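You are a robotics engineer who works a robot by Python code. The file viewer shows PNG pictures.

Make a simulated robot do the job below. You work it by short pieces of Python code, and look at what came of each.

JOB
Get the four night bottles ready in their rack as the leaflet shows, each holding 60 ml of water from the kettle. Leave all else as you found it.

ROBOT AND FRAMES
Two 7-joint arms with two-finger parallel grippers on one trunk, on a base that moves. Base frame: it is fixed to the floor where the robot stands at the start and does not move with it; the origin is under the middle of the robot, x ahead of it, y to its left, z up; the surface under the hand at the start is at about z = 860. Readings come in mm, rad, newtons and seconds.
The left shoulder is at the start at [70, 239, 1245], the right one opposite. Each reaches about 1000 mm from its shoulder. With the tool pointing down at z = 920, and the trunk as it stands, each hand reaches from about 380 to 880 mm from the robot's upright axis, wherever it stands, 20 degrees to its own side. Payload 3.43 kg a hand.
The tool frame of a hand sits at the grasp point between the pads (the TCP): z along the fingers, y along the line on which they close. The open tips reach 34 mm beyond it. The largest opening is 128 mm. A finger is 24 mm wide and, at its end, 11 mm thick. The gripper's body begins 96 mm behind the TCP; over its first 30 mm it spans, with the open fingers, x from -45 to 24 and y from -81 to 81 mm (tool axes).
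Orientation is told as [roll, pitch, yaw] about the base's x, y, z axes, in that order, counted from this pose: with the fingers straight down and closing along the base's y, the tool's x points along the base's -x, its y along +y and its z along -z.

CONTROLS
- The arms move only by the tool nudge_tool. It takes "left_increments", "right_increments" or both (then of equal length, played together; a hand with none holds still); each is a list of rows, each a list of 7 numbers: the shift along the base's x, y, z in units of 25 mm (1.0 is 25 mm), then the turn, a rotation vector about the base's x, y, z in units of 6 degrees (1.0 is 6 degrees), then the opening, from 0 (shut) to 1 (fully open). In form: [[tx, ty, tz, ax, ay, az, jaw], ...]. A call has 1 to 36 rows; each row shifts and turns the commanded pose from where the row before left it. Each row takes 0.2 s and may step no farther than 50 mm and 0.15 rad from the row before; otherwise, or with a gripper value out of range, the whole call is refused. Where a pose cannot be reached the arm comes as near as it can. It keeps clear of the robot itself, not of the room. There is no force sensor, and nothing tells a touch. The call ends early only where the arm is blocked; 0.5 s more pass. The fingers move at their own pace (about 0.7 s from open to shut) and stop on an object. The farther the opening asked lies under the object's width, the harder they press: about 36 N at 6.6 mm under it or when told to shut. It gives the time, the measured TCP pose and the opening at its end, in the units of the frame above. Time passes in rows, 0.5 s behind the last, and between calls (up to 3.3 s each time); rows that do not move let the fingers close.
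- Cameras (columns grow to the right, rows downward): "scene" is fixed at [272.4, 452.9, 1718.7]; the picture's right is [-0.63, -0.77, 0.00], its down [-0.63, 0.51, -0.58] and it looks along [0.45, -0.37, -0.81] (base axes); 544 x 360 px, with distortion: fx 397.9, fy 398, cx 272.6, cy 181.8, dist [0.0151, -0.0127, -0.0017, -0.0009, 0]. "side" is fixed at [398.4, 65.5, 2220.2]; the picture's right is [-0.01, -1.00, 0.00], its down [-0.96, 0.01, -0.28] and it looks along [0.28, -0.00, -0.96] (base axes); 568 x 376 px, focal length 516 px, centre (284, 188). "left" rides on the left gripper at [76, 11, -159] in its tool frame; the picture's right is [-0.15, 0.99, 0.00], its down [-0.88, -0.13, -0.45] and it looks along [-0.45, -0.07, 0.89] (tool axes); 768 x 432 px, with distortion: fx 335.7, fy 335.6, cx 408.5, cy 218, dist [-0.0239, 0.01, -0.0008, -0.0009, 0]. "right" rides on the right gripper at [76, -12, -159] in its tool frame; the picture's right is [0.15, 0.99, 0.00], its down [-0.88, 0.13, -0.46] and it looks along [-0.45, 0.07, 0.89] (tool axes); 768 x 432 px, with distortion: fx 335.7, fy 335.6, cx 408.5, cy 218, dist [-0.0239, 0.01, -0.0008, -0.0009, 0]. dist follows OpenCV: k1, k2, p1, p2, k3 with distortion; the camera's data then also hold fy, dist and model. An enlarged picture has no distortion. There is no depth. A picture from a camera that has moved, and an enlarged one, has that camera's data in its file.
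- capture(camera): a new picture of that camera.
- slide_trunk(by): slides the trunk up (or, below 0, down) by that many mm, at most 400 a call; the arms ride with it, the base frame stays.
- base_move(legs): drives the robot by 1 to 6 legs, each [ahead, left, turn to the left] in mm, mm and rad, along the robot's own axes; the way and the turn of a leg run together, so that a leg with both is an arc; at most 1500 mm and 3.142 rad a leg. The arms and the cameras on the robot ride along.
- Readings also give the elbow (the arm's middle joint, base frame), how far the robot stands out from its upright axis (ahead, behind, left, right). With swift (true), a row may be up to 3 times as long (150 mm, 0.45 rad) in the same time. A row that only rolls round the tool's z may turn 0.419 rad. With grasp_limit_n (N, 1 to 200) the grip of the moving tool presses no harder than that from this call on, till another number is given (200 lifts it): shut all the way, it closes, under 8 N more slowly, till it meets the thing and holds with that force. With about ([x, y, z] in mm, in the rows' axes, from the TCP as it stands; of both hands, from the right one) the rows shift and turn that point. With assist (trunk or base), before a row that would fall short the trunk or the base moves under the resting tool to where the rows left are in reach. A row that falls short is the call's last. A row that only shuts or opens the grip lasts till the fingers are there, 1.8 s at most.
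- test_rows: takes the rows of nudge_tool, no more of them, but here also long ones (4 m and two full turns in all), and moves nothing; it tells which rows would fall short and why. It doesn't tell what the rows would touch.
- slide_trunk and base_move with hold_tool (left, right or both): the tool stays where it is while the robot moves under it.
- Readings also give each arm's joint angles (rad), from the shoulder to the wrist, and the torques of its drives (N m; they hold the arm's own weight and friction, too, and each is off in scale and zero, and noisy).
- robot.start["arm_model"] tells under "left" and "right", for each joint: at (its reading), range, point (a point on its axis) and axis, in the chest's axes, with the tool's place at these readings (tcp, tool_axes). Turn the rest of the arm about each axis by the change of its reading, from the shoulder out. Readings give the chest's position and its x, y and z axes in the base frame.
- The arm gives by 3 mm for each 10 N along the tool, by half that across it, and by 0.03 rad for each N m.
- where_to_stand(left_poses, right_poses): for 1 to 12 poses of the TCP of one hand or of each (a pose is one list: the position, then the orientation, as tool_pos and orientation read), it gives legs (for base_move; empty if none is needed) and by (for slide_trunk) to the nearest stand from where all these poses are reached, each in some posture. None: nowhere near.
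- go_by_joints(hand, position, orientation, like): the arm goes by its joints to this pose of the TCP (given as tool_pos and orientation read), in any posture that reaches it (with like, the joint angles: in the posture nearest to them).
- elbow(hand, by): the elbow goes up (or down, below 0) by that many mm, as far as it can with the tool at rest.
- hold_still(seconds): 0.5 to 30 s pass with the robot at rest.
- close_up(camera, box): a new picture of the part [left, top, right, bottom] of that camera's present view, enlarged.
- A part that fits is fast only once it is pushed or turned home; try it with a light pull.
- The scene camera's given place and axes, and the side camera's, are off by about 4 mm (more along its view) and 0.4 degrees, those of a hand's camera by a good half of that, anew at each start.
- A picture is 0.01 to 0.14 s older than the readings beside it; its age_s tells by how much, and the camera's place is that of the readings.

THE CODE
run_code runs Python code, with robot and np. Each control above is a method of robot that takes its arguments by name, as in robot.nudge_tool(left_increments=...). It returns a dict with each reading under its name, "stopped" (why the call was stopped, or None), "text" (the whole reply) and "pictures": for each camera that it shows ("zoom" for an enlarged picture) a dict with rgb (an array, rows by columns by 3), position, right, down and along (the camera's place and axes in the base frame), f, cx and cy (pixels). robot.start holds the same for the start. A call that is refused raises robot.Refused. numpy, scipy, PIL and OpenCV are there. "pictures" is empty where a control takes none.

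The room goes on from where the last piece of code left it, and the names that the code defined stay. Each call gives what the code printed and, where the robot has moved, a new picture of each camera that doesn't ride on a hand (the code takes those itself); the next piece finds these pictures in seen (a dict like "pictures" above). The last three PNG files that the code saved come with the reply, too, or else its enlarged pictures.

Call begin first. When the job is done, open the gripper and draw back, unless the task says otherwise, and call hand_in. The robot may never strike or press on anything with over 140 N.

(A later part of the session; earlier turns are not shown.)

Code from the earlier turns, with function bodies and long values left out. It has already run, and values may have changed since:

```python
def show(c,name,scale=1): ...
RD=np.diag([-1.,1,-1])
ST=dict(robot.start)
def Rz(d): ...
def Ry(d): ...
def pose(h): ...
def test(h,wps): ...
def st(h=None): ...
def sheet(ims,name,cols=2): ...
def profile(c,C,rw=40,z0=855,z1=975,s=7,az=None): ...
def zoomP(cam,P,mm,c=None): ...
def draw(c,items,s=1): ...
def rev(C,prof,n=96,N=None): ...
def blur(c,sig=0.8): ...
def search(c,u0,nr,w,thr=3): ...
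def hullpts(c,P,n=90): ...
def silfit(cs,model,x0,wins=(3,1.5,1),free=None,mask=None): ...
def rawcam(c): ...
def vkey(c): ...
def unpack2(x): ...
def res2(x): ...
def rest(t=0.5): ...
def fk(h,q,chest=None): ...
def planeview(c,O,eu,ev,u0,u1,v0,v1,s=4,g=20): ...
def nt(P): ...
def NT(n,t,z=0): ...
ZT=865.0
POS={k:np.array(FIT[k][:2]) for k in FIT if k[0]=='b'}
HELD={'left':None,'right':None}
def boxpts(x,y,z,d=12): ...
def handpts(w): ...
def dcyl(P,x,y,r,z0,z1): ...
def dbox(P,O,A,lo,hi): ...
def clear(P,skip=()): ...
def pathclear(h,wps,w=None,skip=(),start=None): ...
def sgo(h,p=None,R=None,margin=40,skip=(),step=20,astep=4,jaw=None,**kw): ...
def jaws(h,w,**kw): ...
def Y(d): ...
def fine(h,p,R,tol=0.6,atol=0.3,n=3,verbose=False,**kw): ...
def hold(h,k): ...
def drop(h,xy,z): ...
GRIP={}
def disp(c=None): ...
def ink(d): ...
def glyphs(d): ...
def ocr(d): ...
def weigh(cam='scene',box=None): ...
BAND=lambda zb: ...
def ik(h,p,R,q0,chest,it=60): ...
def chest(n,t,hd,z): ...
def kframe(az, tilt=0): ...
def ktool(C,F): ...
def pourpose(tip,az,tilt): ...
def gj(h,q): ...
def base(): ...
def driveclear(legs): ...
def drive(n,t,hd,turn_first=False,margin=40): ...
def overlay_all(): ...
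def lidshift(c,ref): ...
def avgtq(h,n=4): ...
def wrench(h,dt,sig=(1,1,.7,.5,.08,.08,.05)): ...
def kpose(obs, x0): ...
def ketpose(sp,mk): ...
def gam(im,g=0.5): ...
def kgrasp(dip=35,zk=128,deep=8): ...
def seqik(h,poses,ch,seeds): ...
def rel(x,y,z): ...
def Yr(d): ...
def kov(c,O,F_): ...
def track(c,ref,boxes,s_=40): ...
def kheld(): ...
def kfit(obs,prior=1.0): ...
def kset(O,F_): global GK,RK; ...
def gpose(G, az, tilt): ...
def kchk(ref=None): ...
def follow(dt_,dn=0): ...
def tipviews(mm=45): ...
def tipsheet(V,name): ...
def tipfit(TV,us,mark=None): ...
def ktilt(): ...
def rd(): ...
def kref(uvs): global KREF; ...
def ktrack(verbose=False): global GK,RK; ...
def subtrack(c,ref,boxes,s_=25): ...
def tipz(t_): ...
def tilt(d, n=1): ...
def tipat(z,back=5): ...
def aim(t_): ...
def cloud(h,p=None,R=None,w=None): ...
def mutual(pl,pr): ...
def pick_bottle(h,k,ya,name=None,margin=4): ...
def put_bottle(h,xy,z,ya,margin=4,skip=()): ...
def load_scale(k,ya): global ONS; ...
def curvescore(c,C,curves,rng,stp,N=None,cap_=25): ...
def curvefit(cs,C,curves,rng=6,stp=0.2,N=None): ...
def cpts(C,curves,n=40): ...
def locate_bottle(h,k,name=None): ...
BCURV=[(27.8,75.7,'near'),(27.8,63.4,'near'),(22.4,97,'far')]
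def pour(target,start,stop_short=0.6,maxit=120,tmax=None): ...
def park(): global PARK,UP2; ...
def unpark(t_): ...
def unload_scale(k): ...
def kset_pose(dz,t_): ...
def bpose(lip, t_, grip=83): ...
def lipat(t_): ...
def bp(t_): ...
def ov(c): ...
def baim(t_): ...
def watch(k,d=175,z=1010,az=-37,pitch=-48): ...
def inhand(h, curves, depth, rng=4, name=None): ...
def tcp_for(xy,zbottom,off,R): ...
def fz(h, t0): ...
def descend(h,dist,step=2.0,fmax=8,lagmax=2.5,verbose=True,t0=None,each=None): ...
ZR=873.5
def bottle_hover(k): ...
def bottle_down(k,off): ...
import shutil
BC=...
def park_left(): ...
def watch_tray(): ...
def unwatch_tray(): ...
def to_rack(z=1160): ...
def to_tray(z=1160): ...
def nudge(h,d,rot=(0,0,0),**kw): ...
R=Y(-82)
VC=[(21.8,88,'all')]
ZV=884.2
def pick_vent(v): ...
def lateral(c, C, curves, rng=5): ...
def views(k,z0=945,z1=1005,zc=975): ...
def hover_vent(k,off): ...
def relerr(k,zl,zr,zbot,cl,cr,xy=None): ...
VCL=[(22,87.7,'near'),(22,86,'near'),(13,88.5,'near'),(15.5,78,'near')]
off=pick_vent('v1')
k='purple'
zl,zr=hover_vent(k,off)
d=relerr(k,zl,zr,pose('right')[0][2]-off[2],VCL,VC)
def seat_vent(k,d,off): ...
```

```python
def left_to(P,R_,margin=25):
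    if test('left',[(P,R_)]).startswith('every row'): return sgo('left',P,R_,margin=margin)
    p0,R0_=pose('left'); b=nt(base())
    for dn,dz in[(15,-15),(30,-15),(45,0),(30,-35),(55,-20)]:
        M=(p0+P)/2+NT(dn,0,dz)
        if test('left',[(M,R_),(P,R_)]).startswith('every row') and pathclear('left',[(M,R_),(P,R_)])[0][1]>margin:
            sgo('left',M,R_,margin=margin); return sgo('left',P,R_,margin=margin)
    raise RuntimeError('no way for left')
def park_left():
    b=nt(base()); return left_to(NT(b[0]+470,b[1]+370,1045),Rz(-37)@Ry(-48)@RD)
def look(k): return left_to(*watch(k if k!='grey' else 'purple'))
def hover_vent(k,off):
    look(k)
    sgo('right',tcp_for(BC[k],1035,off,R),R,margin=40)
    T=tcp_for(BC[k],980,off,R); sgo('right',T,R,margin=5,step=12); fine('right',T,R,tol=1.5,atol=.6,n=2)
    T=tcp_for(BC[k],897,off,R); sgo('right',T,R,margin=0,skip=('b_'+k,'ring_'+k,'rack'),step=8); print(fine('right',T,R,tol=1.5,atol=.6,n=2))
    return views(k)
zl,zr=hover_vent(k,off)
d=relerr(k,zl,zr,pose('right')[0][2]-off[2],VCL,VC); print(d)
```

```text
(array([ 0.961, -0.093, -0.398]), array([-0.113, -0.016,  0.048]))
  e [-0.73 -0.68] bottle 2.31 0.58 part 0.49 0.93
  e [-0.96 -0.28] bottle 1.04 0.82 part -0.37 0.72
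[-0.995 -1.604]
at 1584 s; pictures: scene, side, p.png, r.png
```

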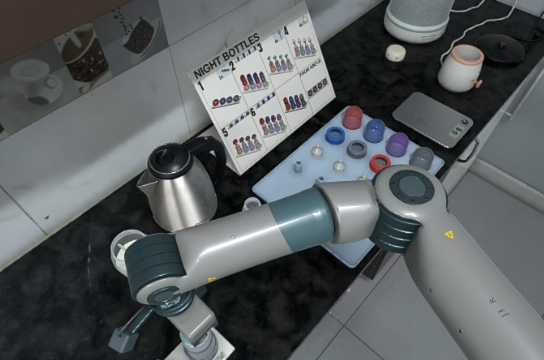

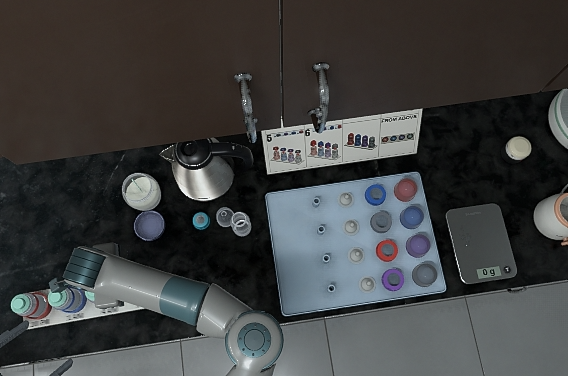

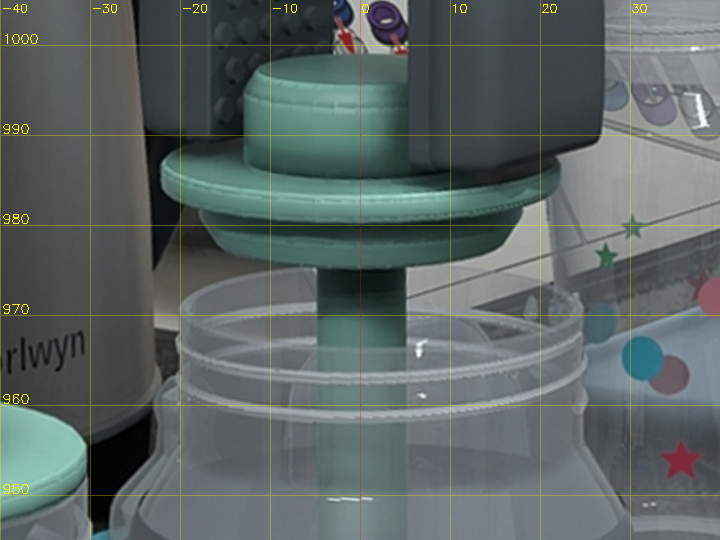

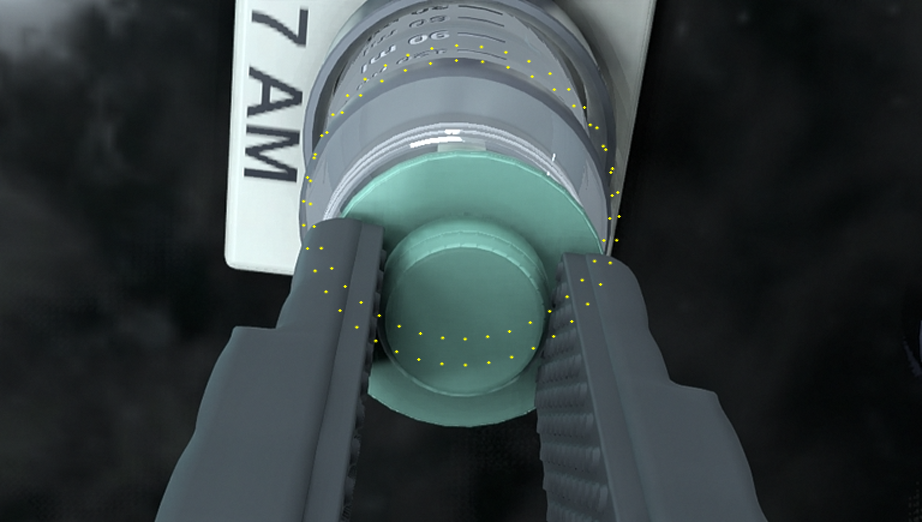

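```python
BC['grey']=BC['grey']+[-0.7,-2.2]; POS['b_grey']=BC['grey'].copy()
nudge('right',[-0.8,-2.3,0]); zl,zr=views(k); d=relerr(k,zl,zr,pose('right')[0][2]-off[2],VCL,VC); print(d)
shutil.copy('p.png','p0.png')
if np.linalg.norm(d)<1.6: seat_vent(k,d*0.5,off)
```

```text
e [-0.73 -0.68] bottle 0.66 0.56 part -0.68 0.89
  e [-0.96 -0.28] bottle 1.31 0.77 part -0.29 0.97
[-1.59  -0.251]
at 1585 s; pictures: scene, side, p.png, r.png, p0.png
```

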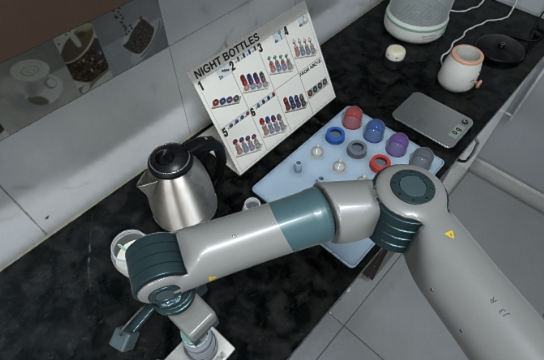

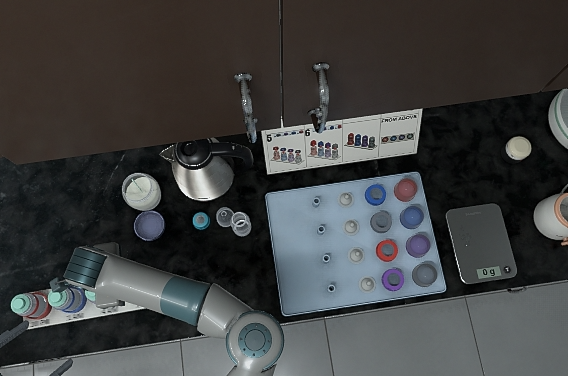

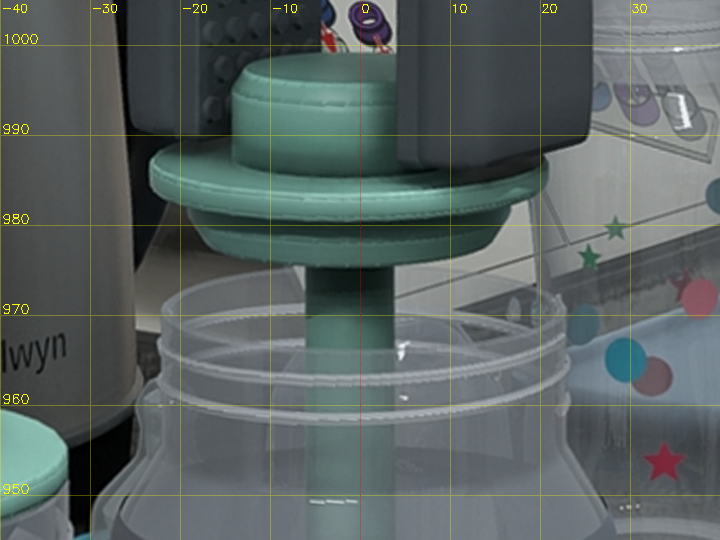

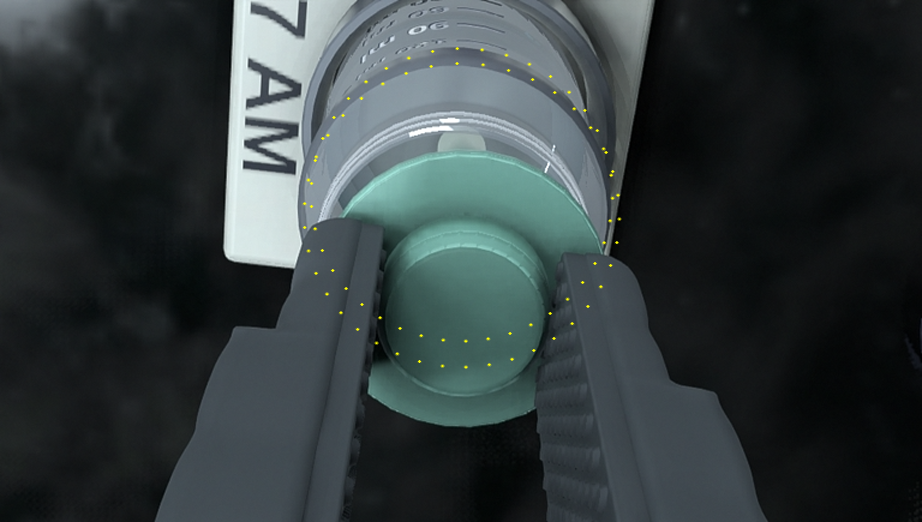

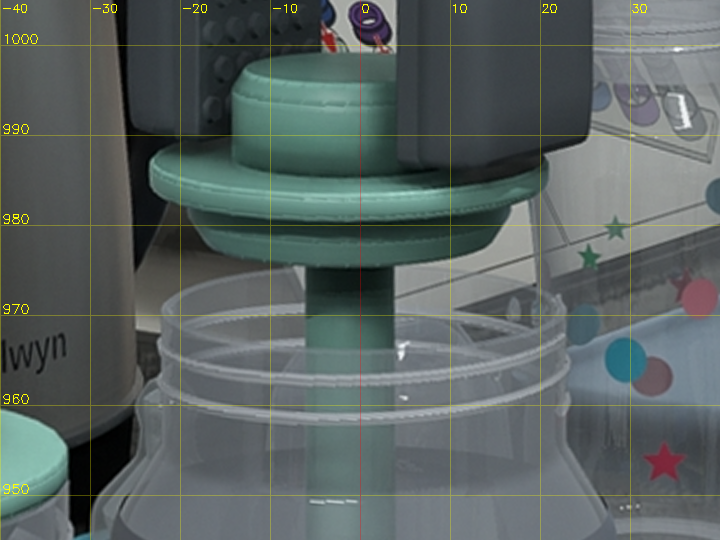

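```python
BC['grey']=BC['grey']+[-1,0]; POS['b_grey']=BC['grey'].copy()
seat_vent(k,np.array([-1.7,-0.4]),off)
```

```text
[ 519.5  431.  1016.7]
z1015.1 lag-0.1 F-0.0 | z1013.6 lag-0.1 F-0.0 | z1011.0 lag-1.2 F-0.0 | z1010.1 lag-0.6 F-0.1 | z1009.1 lag-0.1 F1.2 | z1009.0 lag1.3 F2.9
  e [-0.74 -0.68] bottle 0.13 0.58 part 0.42 0.96
  e [-0.95 -0.3 ] bottle -0.74 0.82 part 0.32 0.61
left to correct [ 1.5 -1.2]
at 1592 s; pictures: scene, side, p.png, r.png
```

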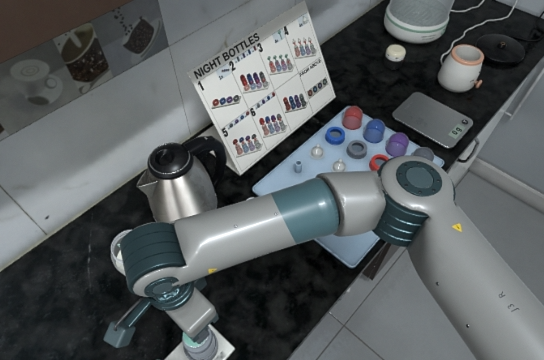

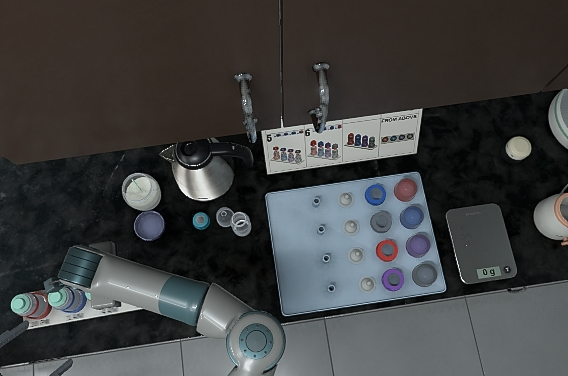

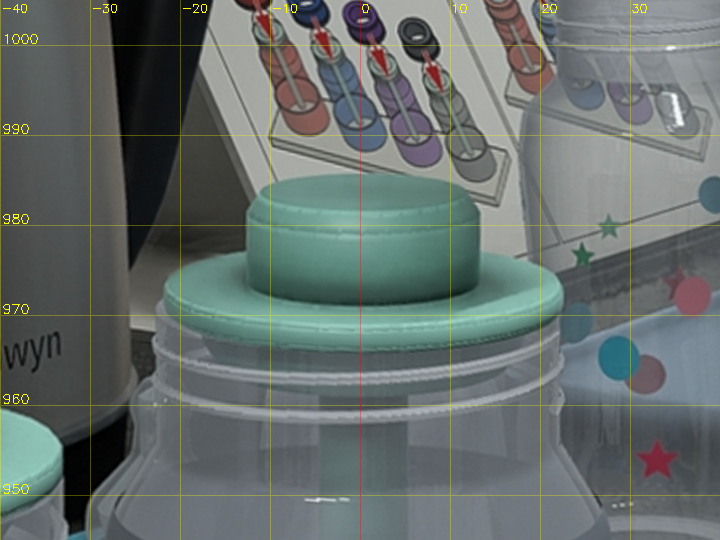

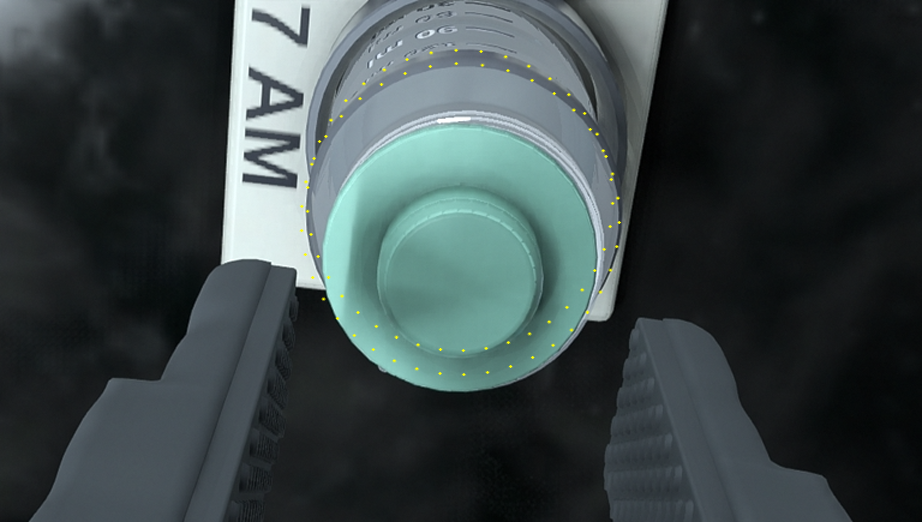

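```python
def twoyaw(k,z=1055,yaws=(-82,8)):
    out=[]
    for ya in yaws:
        sgo('right',[*BC[k],z],Y(ya),margin=10,astep=8); rest(); out.append(zoomP('right',[*BC[k],965],40))
    return out
park_left()
za,zb_=twoyaw('grey')
sheet([draw(z_,cpts([*BC[k],ZR],BCURV[:2])+cpts([*BC[k],ZV],VC),1) for z_ in (za,zb_)],'p.png',1)
print(relerr('grey',za,zb_,ZV,VC,VC))
```

```text
e [-0.96 -0.27] bottle 0.08 0.84 part 1.18 0.56
  e [ 0.3  -0.95] bottle -0.41 0.88 part -0.89 0.43
[ 1.181 -0.132]
at 1601 s; pictures: scene, side, p.png
```

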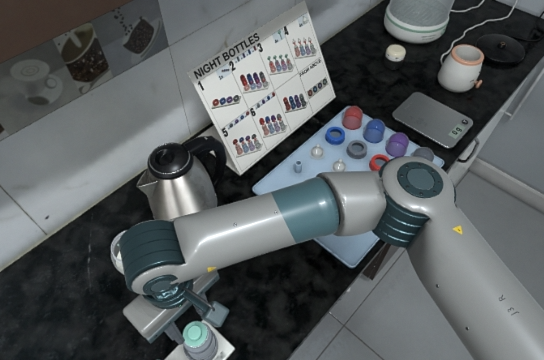

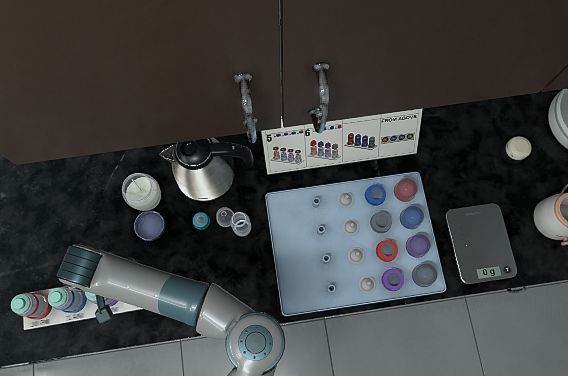

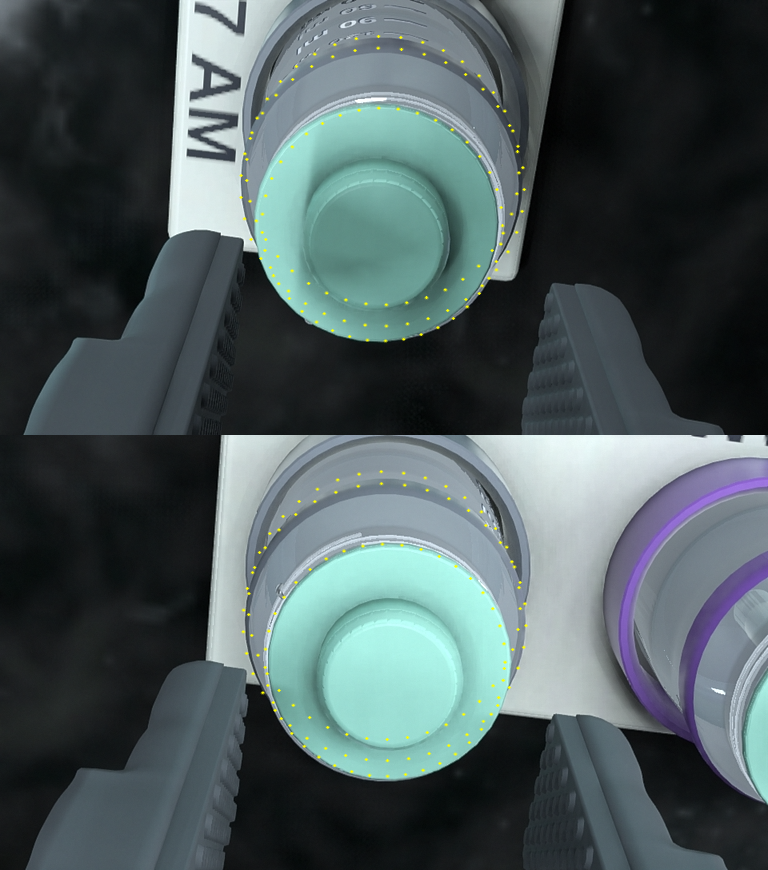

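```python
sgo('right',[*BC[k],1100],Y(-82),margin=10,astep=8)
to_tray(); watch_tray()
t='t3'
sgo('right',[*POS[t],1040],R,margin=25,jaw=56/128.2); sgo('right',[*POS[t],945],R,margin=8,skip=(t,),step=12); rest()
TC=[(22,1.8,'all')]
zr=zoomP('right',[*POS[t],875],42); x,q_=curvefit([zr],[*POS[t],ZT],TC,6,0.1); print(x,x-POS[t],q_)
show(draw(zr,cpts([*x,ZT],TC+[(16.5,2,'all')]),1.3),'r.png')
zl=zoomP('left',[*x,890],60); show(profile(zl,x,45,855,935,9),'p.png')
```

```text
base n,t [-28.  102.6] hd 7.91 clear [('left:v2', 62), ('left:b_blue', 62)]
[ 526.569 -148.739] [ 0.5 -2.6] 0.31
at 1623 s; pictures: scene, side, r.png, p.png
```

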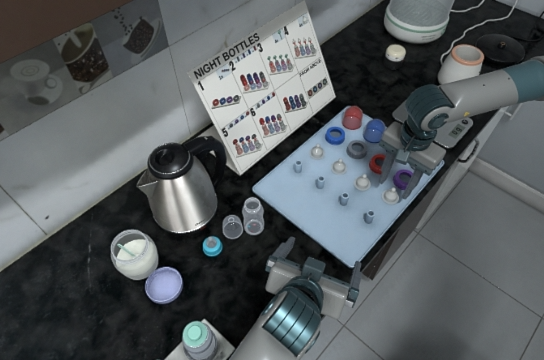

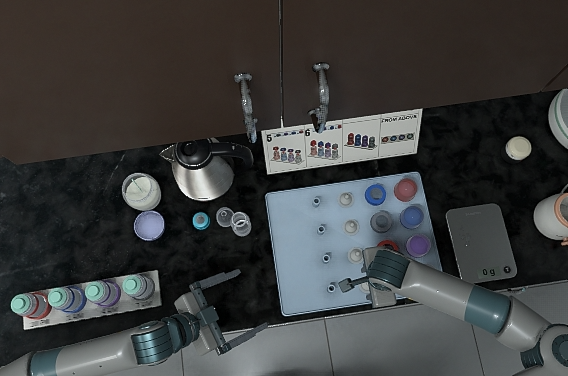

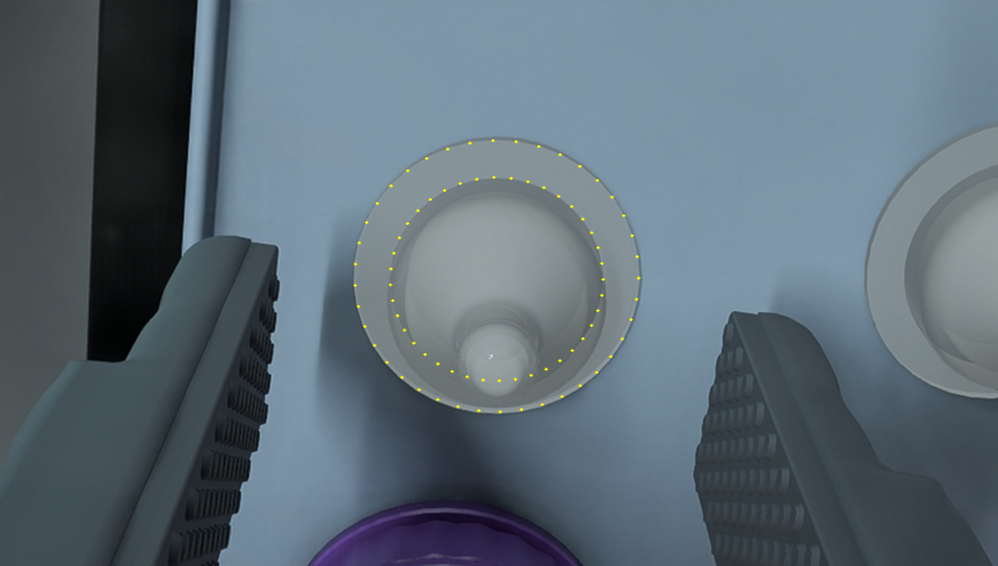

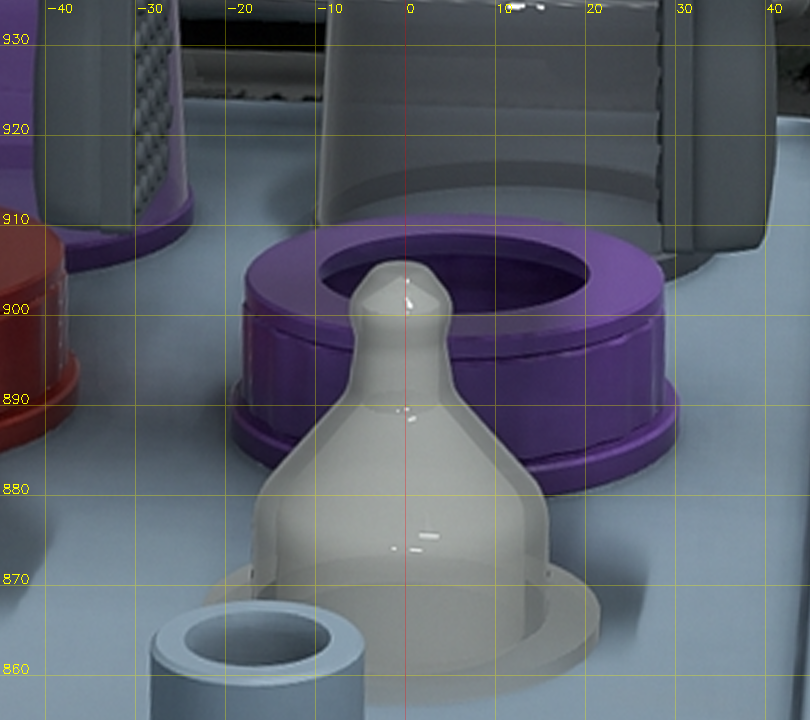

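```python
POS[t]=x
sgo('right',[*x,912],R,margin=0,skip=(t,),step=8); fine('right',np.r_[x,912],R,tol=1.5,atol=.6,n=2)
sgo('right',[*x,903.5],R,margin=0,skip=(t,),step=4); print(fine('right',np.r_[x,903.5],R,tol=1.3,atol=.6,n=2))
rest(); a=profile(zoomP('left',[*x,890],60),x,45,855,935,6)
jaws('right',0,grasp_limit_n=10); rest(); st(); hold('right',t); print(GRIP)
b_=profile(zoomP('left',[*x,890],60),x,45,855,935,6)
sgo('right',[*x,960],R,margin=-10,skip=('tray',),step=8); rest(); st()
c_=profile(zoomP('left',[*x,945],60),x,45,910,990,6); sheet([a,b_,c_],'p.png',3)
off,q_=inhand('right',TC,GRIP['right'],name='ih.png'); print(off,q_)
```

```text
(array([0.669, 0.061, 0.   ]), array([-0.049, -0.065, -0.01 ]))
left [ 472.   169.  1005.2] [  0.2 -49.8 -62.3] w 128.0 elb [273.6, 646.7, 1157.7] q [1.244, 0.73, -1.497, 2.218, 1.009, -0.764, 0.363]
right [ 526.1 -149.1  903. ] [  0.1   0.  -82.1] w 32.4 elb [354.0, -436.3, 1197.6] q [1.302, 1.005, -1.566, 1.981, -1.796, 1.428, -0.572]
{'right': np.float64(38.0), 'left': np.float64(82.39999999999998)}
left [ 472.   169.  1005.2] [  0.2 -49.8 -62.3] w 128.0 elb [273.6, 646.7, 1157.7] q [1.244, 0.73, -1.497, 2.218, 1.009, -0.764, 0.363]
right [ 527.  -147.2  960.8] [  0.1   0.  -82.1] w 32.4 elb [351.4, -438.7, 1222.2] q [1.382, 1.019, -1.511, 2.019, -1.709, 1.522, -0.565]
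[-0.633  0.922 38.001] 0.41
at 1634 s; pictures: scene, side, p.png, ih.png
```

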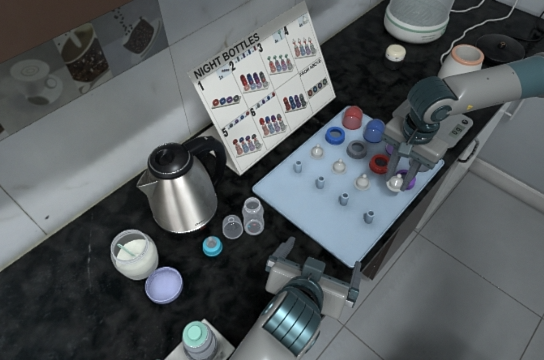

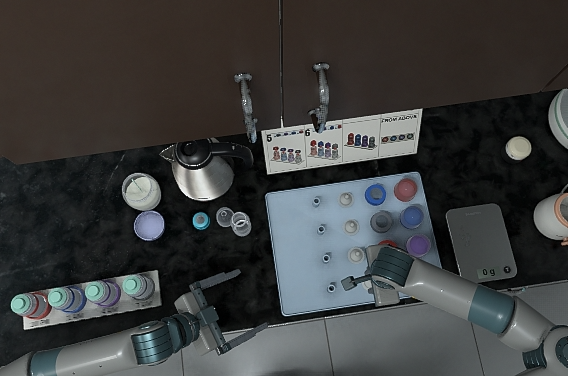

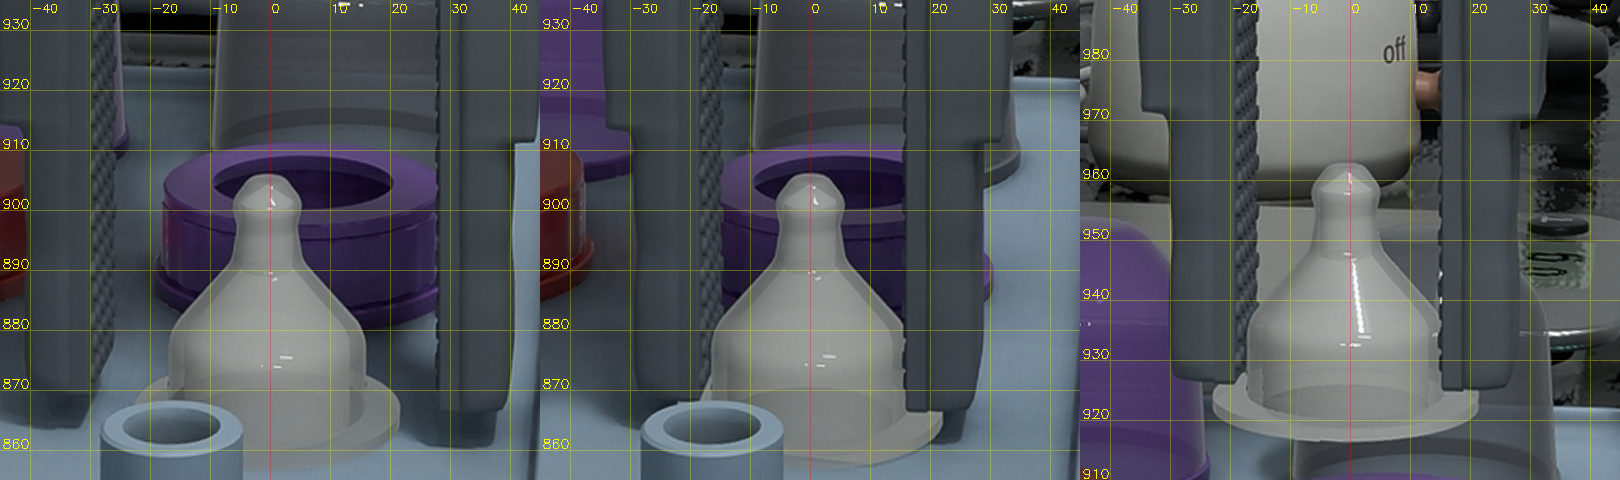

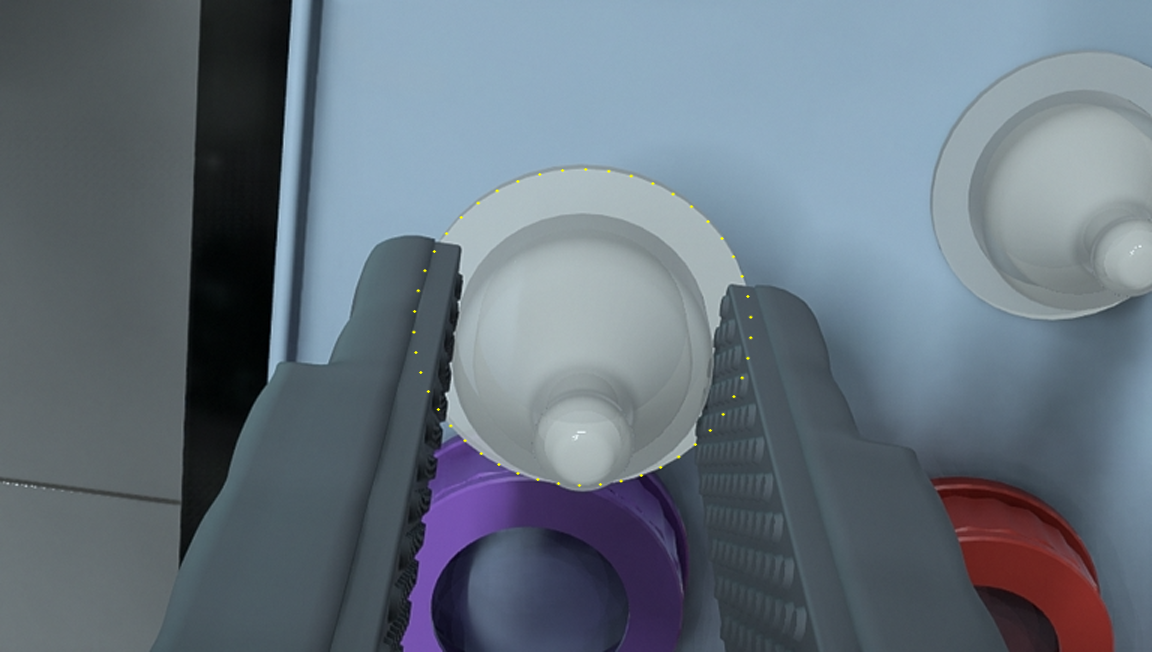

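```python
TCL=[(22,1.8,'near'),(22,0,'near')]; ZTE=972.6
def hover_part(k,off,zb,skip=()):
    look(k)
    sgo('right',tcp_for(BC[k],1080,off,R),R,margin=40)
    T=tcp_for(BC[k],zb+12,off,R); sgo('right',T,R,margin=5,step=12,skip=skip); fine('right',T,R,tol=1.6,atol=.6,n=2)
    T=tcp_for(BC[k],zb,off,R); sgo('right',T,R,margin=0,step=6,skip=skip); print(fine('right',T,R,tol=2,atol=.6,n=1))
    return views(k,950,1020,985)
p,_=pose('right'); sgo('right',[p[0],p[1],1100],R,margin=5)
unwatch_tray(); to_rack(1130); k='red'
off[1]=0.7
zl,zr=hover_part(k,off,987)
d=relerr(k,zl,zr,pose('right')[0][2]-off[2],TCL,TC); print(d)
```

```text
base n,t [-66.9 487.4] hd 8.08 clear [('left:v2', 60), ('left:b_blue', 60)]
(array([0.632, 1.956, 0.601]), array([-0.454, -0.065, -0.239]))
  e [-0.62 -0.78] bottle -1.33 0.92 part 1.09 0.55
  e [-0.95 -0.32] bottle 0.09 0.61 part 2.02 0.4
[1.366 2.007]
at 1659 s; pictures: scene, side, p.png, r.png
```

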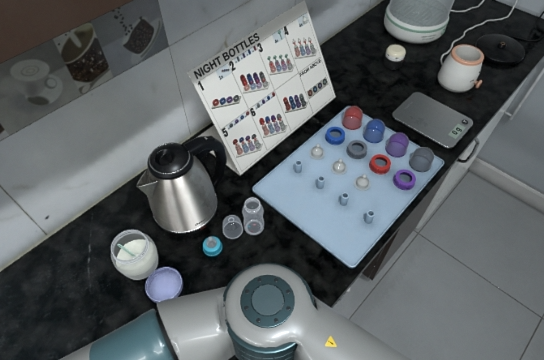

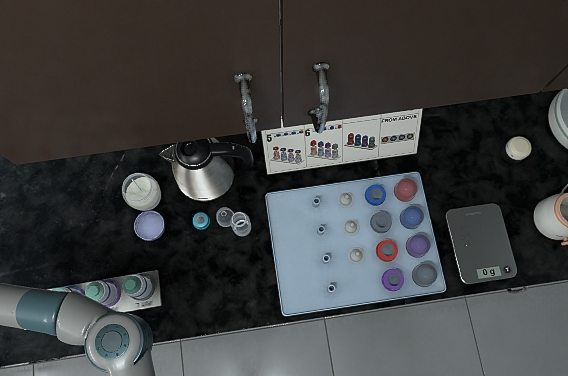

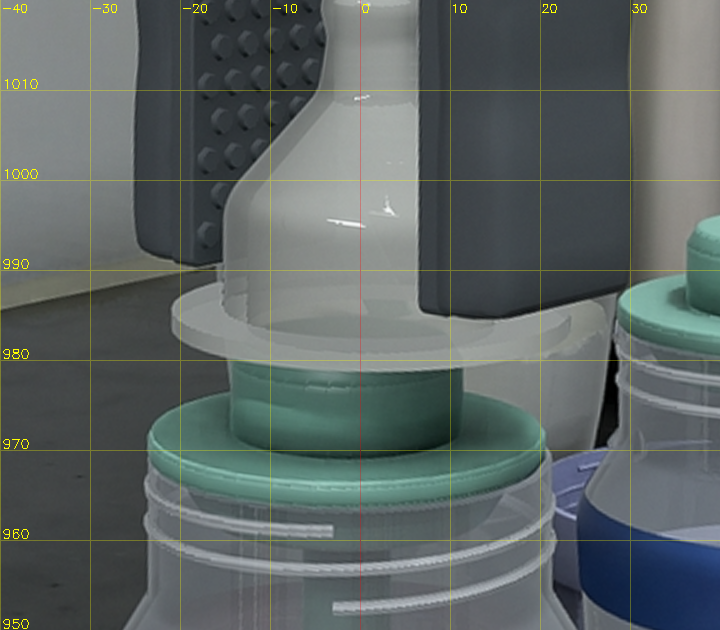

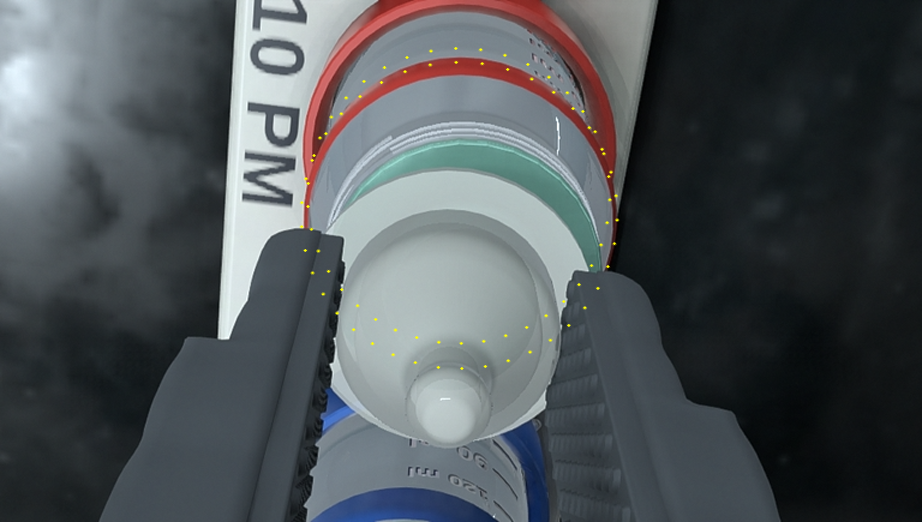

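```python
nudge('right',[1.5,2.1,0.5]); zl,zr=views(k,950,1020,985)
d=relerr(k,zl,zr,pose('right')[0][2]-off[2]-1,TCL,TC); print(d,pose('right')[0])
```

```text
e [-0.62 -0.78] bottle -1.39 0.92 part -1.5 0.73
  e [-0.96 -0.3 ] bottle -0.13 0.6 part 0.17 0.4
[ 0.463 -0.511] [ 477.5  694.5 1024.8]
at 1660 s; pictures: scene, side, p.png, r.png
```

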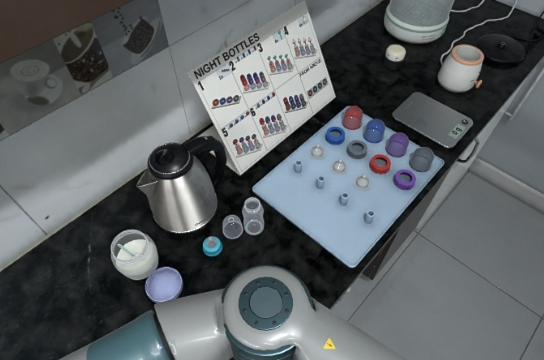

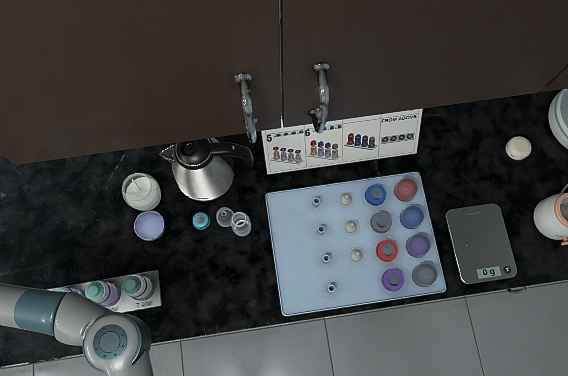

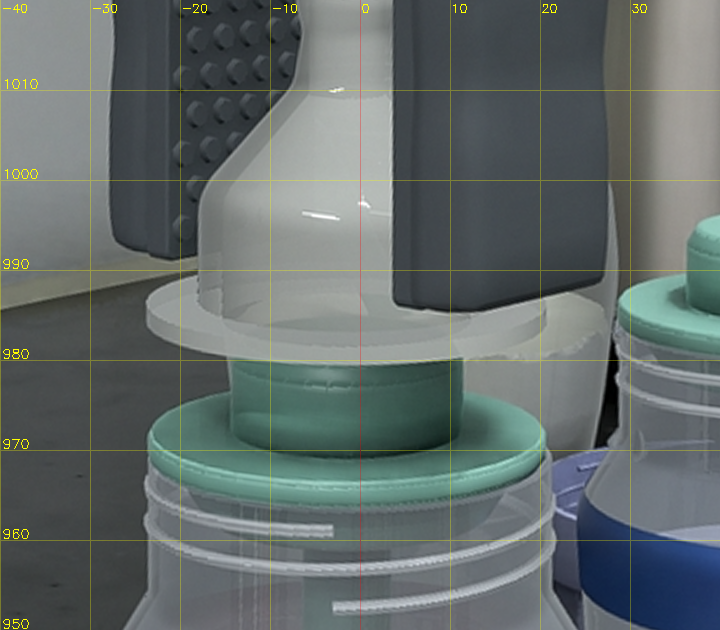

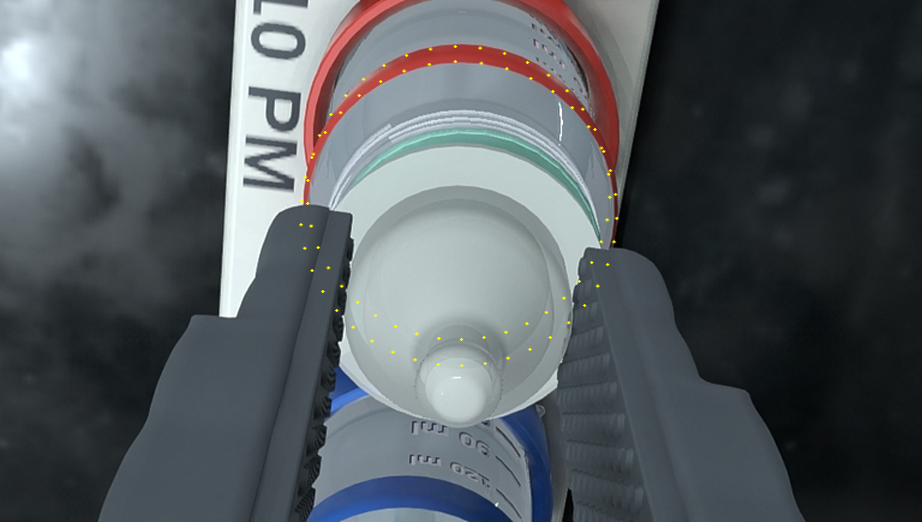

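```python
z,lag,f,t0=descend('right',17,step=1.8,fmax=3,lagmax=3)
zl,zr=views(k,950,1020,985); print(relerr(k,zl,zr,ZTE-0.5,TCL,TC))
```

```text
z1023.3 lag0.3 F-0.0 | z1021.2 lag0.0 F-0.1 | z1020.6 lag1.2 F-0.2 | z1018.0 lag0.4 F-0.4 | z1014.8 lag-1.0 F-0.4 | z1012.9 lag-1.1 F-1.1 | z1013.1 lag0.9 F0.5 | z1013.0 lag2.6 F3.0
  e [-0.62 -0.78] bottle -1.36 0.97 part -1.87 0.74
  e [-0.96 -0.29] bottle 0.05 0.77 part -0.46 0.67
[-0.44  -0.308]
at 1665 s; pictures: scene, side, p.png, r.png
```

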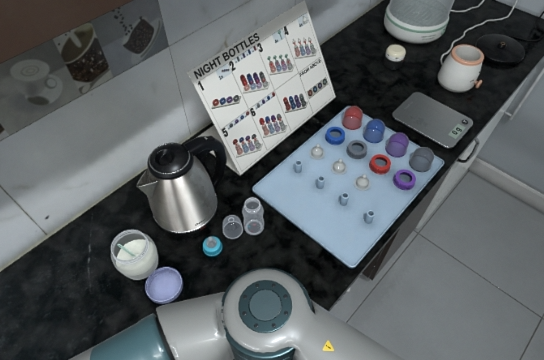

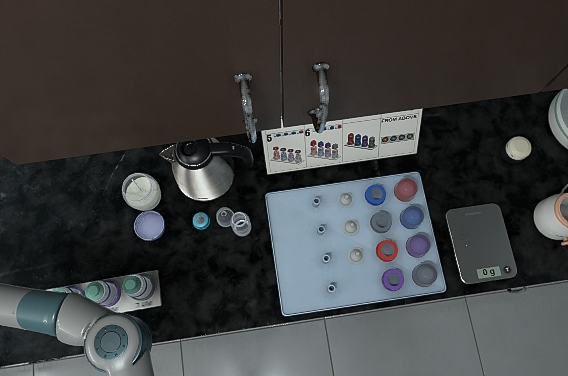

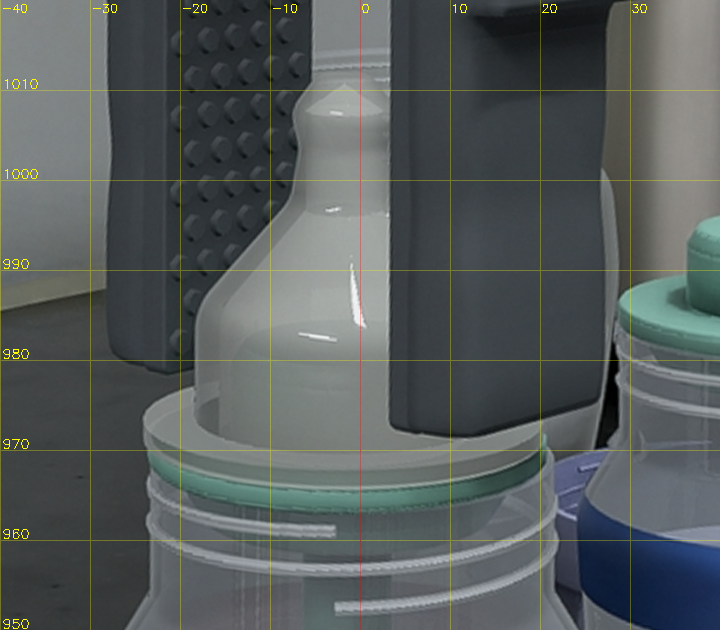

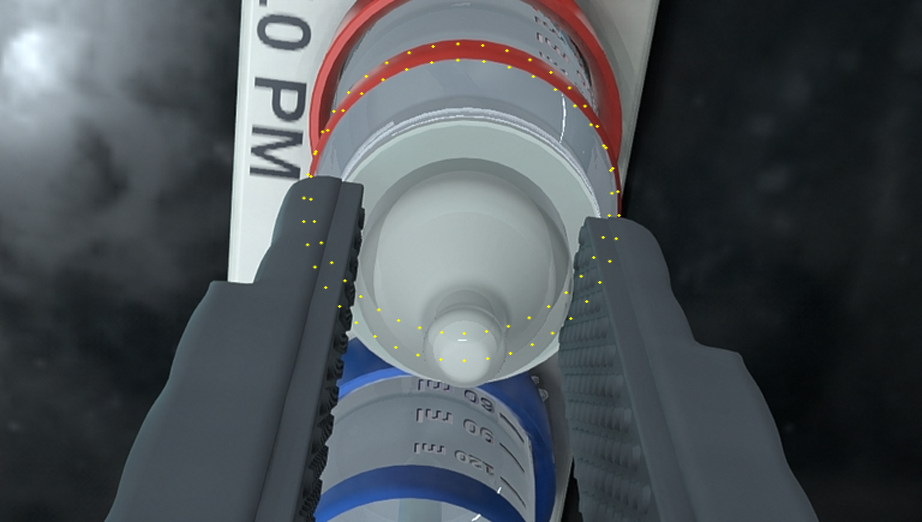

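```python
def release(k,zb,w,zup=1085):
    v=HELD['right']; jaws('right',w); rest(); drop('right',BC[k],zb)
    p,_=pose('right'); sk=[n for n in POS if np.linalg.norm(POS[n]-BC[k])<10]
    sgo('right',[p[0],p[1],zup],R,margin=-1,skip=tuple(sk),step=8)
nudge('right',[-0.4,-0.5,1])
release(k,ZTE,56)
zl,zr=views(k,950,1020,985); print(relerr(k,zl,zr,ZTE-0.5,TCL,TC))
```

```text
e [-0.62 -0.78] bottle -1.33 0.92 part -1.75 0.95
  e [-0.96 -0.28] bottle -0.31 0.75 part -0.55 0.85
[-0.122 -0.442]
at 1670 s; pictures: scene, side, p.png, r.png
```

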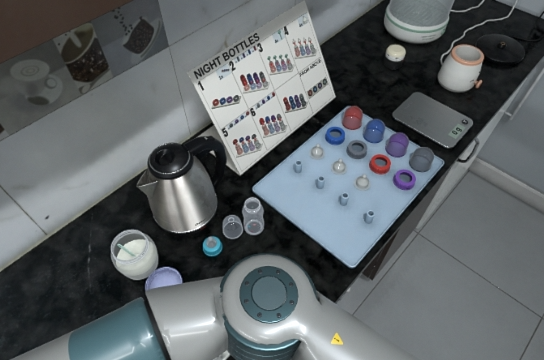

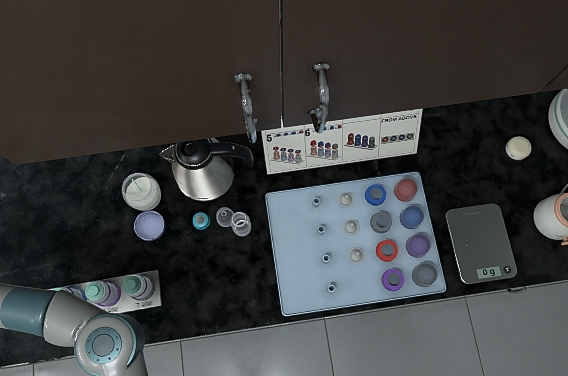

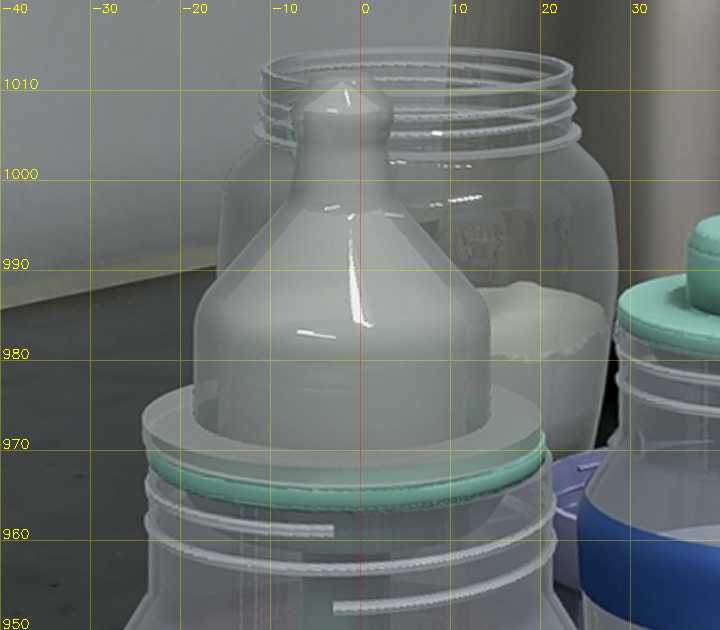

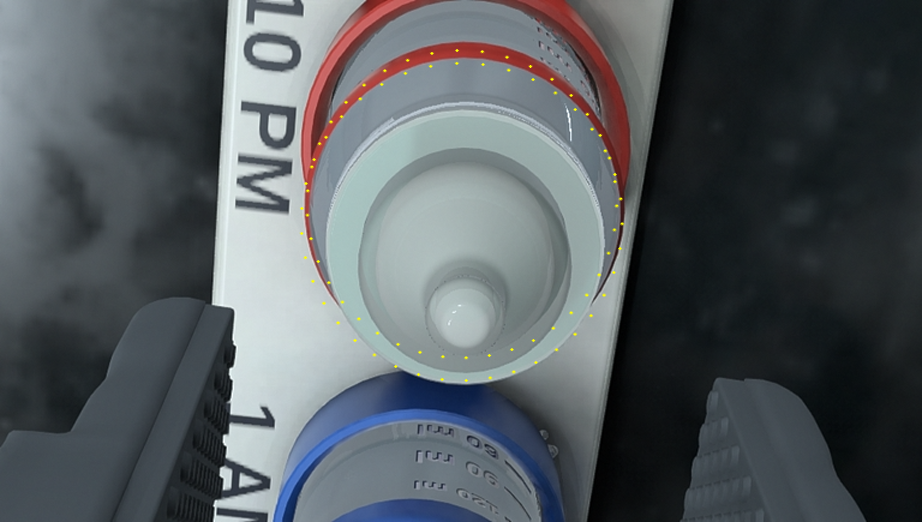

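```python
BC['red']=BC['red']+[0.2,0.8]
def pick_teat(t):
    sgo('right',[*POS[t],1040],R,margin=25,jaw=54/128.2); sgo('right',[*POS[t],945],R,margin=8,skip=(t,),step=14); rest()
    zr=zoomP('right',[*POS[t],875],42); x,q_=curvefit([zr],[*POS[t],ZT],TC,6,0.1); print(t,x.round(1),(x-POS[t]).round(1),q_)
    if np.linalg.norm(x-POS[t])>5 or q_>0.7: show(draw(zr,cpts([*x,ZT],TC),1.3),'r.png'); raise RuntimeError('teat?')
    x=x+[0,0.4]; POS[t]=x
    sgo('right',[*x,912],R,margin=0,skip=(t,),step=8); fine('right',np.r_[x,912],R,tol=1.5,atol=.6,n=2)
    sgo('right',[*x,903.5],R,margin=0,skip=(t,),step=4); print(fine('right',np.r_[x,903.5],R,tol=1.6,atol=.6,n=2))
    jaws('right',0,grasp_limit_n=10); rest(); w=ST['right_grip_width']; print('w',w,pose('right')[0])
    if not 31<w<34: raise RuntimeError('bad grip')
    hold('right',t)
    sgo('right',[*x,960],R,margin=-10,skip=('tray',),step=8)
    off,q_=inhand('right',TC,GRIP['right']); print('off',off.round(1),q_,ST['right_grip_width']); off[1]=0.5
    return off
def align(k,off,cl,cr,zl,zr,n=3,tol=0.8,dz=-1,vw=(950,1020,985)):
    for i in range(n+1):
        d=relerr(k,zl,zr,pose('right')[0][2]-off[2]+dz,cl,cr); print('d',d.round(2))
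        if np.linalg.norm(d)<tol or i==n: break
        if np.linalg.norm(d)>5: raise RuntimeError('big offset')
        nudge('right',[d[0]*.9,d[1]*.9,0]); zl,zr=views(k,*vw)
    return d
to_tray(1130); off=pick_teat('t2'); to_rack(1130); k='blue'
zl,zr=hover_part(k,off,988); d=align(k,off,TCL,TC,zl,zr)
```

```text
base n,t [-26.2 100. ] hd 8.14 clear [('left:t3', 60), ('left:v2', 64)]
t2 [ 602.6 -124. ] [ 1.2 -2.6] 0.37
(array([ 1.023, -0.308, -0.4  ]), array([-0.201,  0.204,  0.392]))
w 32.5 [ 603.6 -124.9  904.4]
off [ 0.6 -0.2 39.4] 0.63 32.5
base n,t [-60.6 487.3] hd 8.37 clear [('left:t3', 59), ('left:v2', 64)]
(array([-1.301,  0.454,  0.803]), array([-0.348,  0.008, -0.239]))
  e [-0.62 -0.78] bottle 1.36 0.68 part 0.84 0.77
  e [-0.96 -0.29] bottle 1.39 0.75 part -0.13 0.5
d [-1.83  0.79]
  e [-0.62 -0.78] bottle 1.35 0.67 part 1.29 0.88
  e [-0.95 -0.3 ] bottle 0.44 0.71 part 0.58 0.37
d [ 0.23 -0.26]
at 1715 s; pictures: scene, side, p.png, r.png
```

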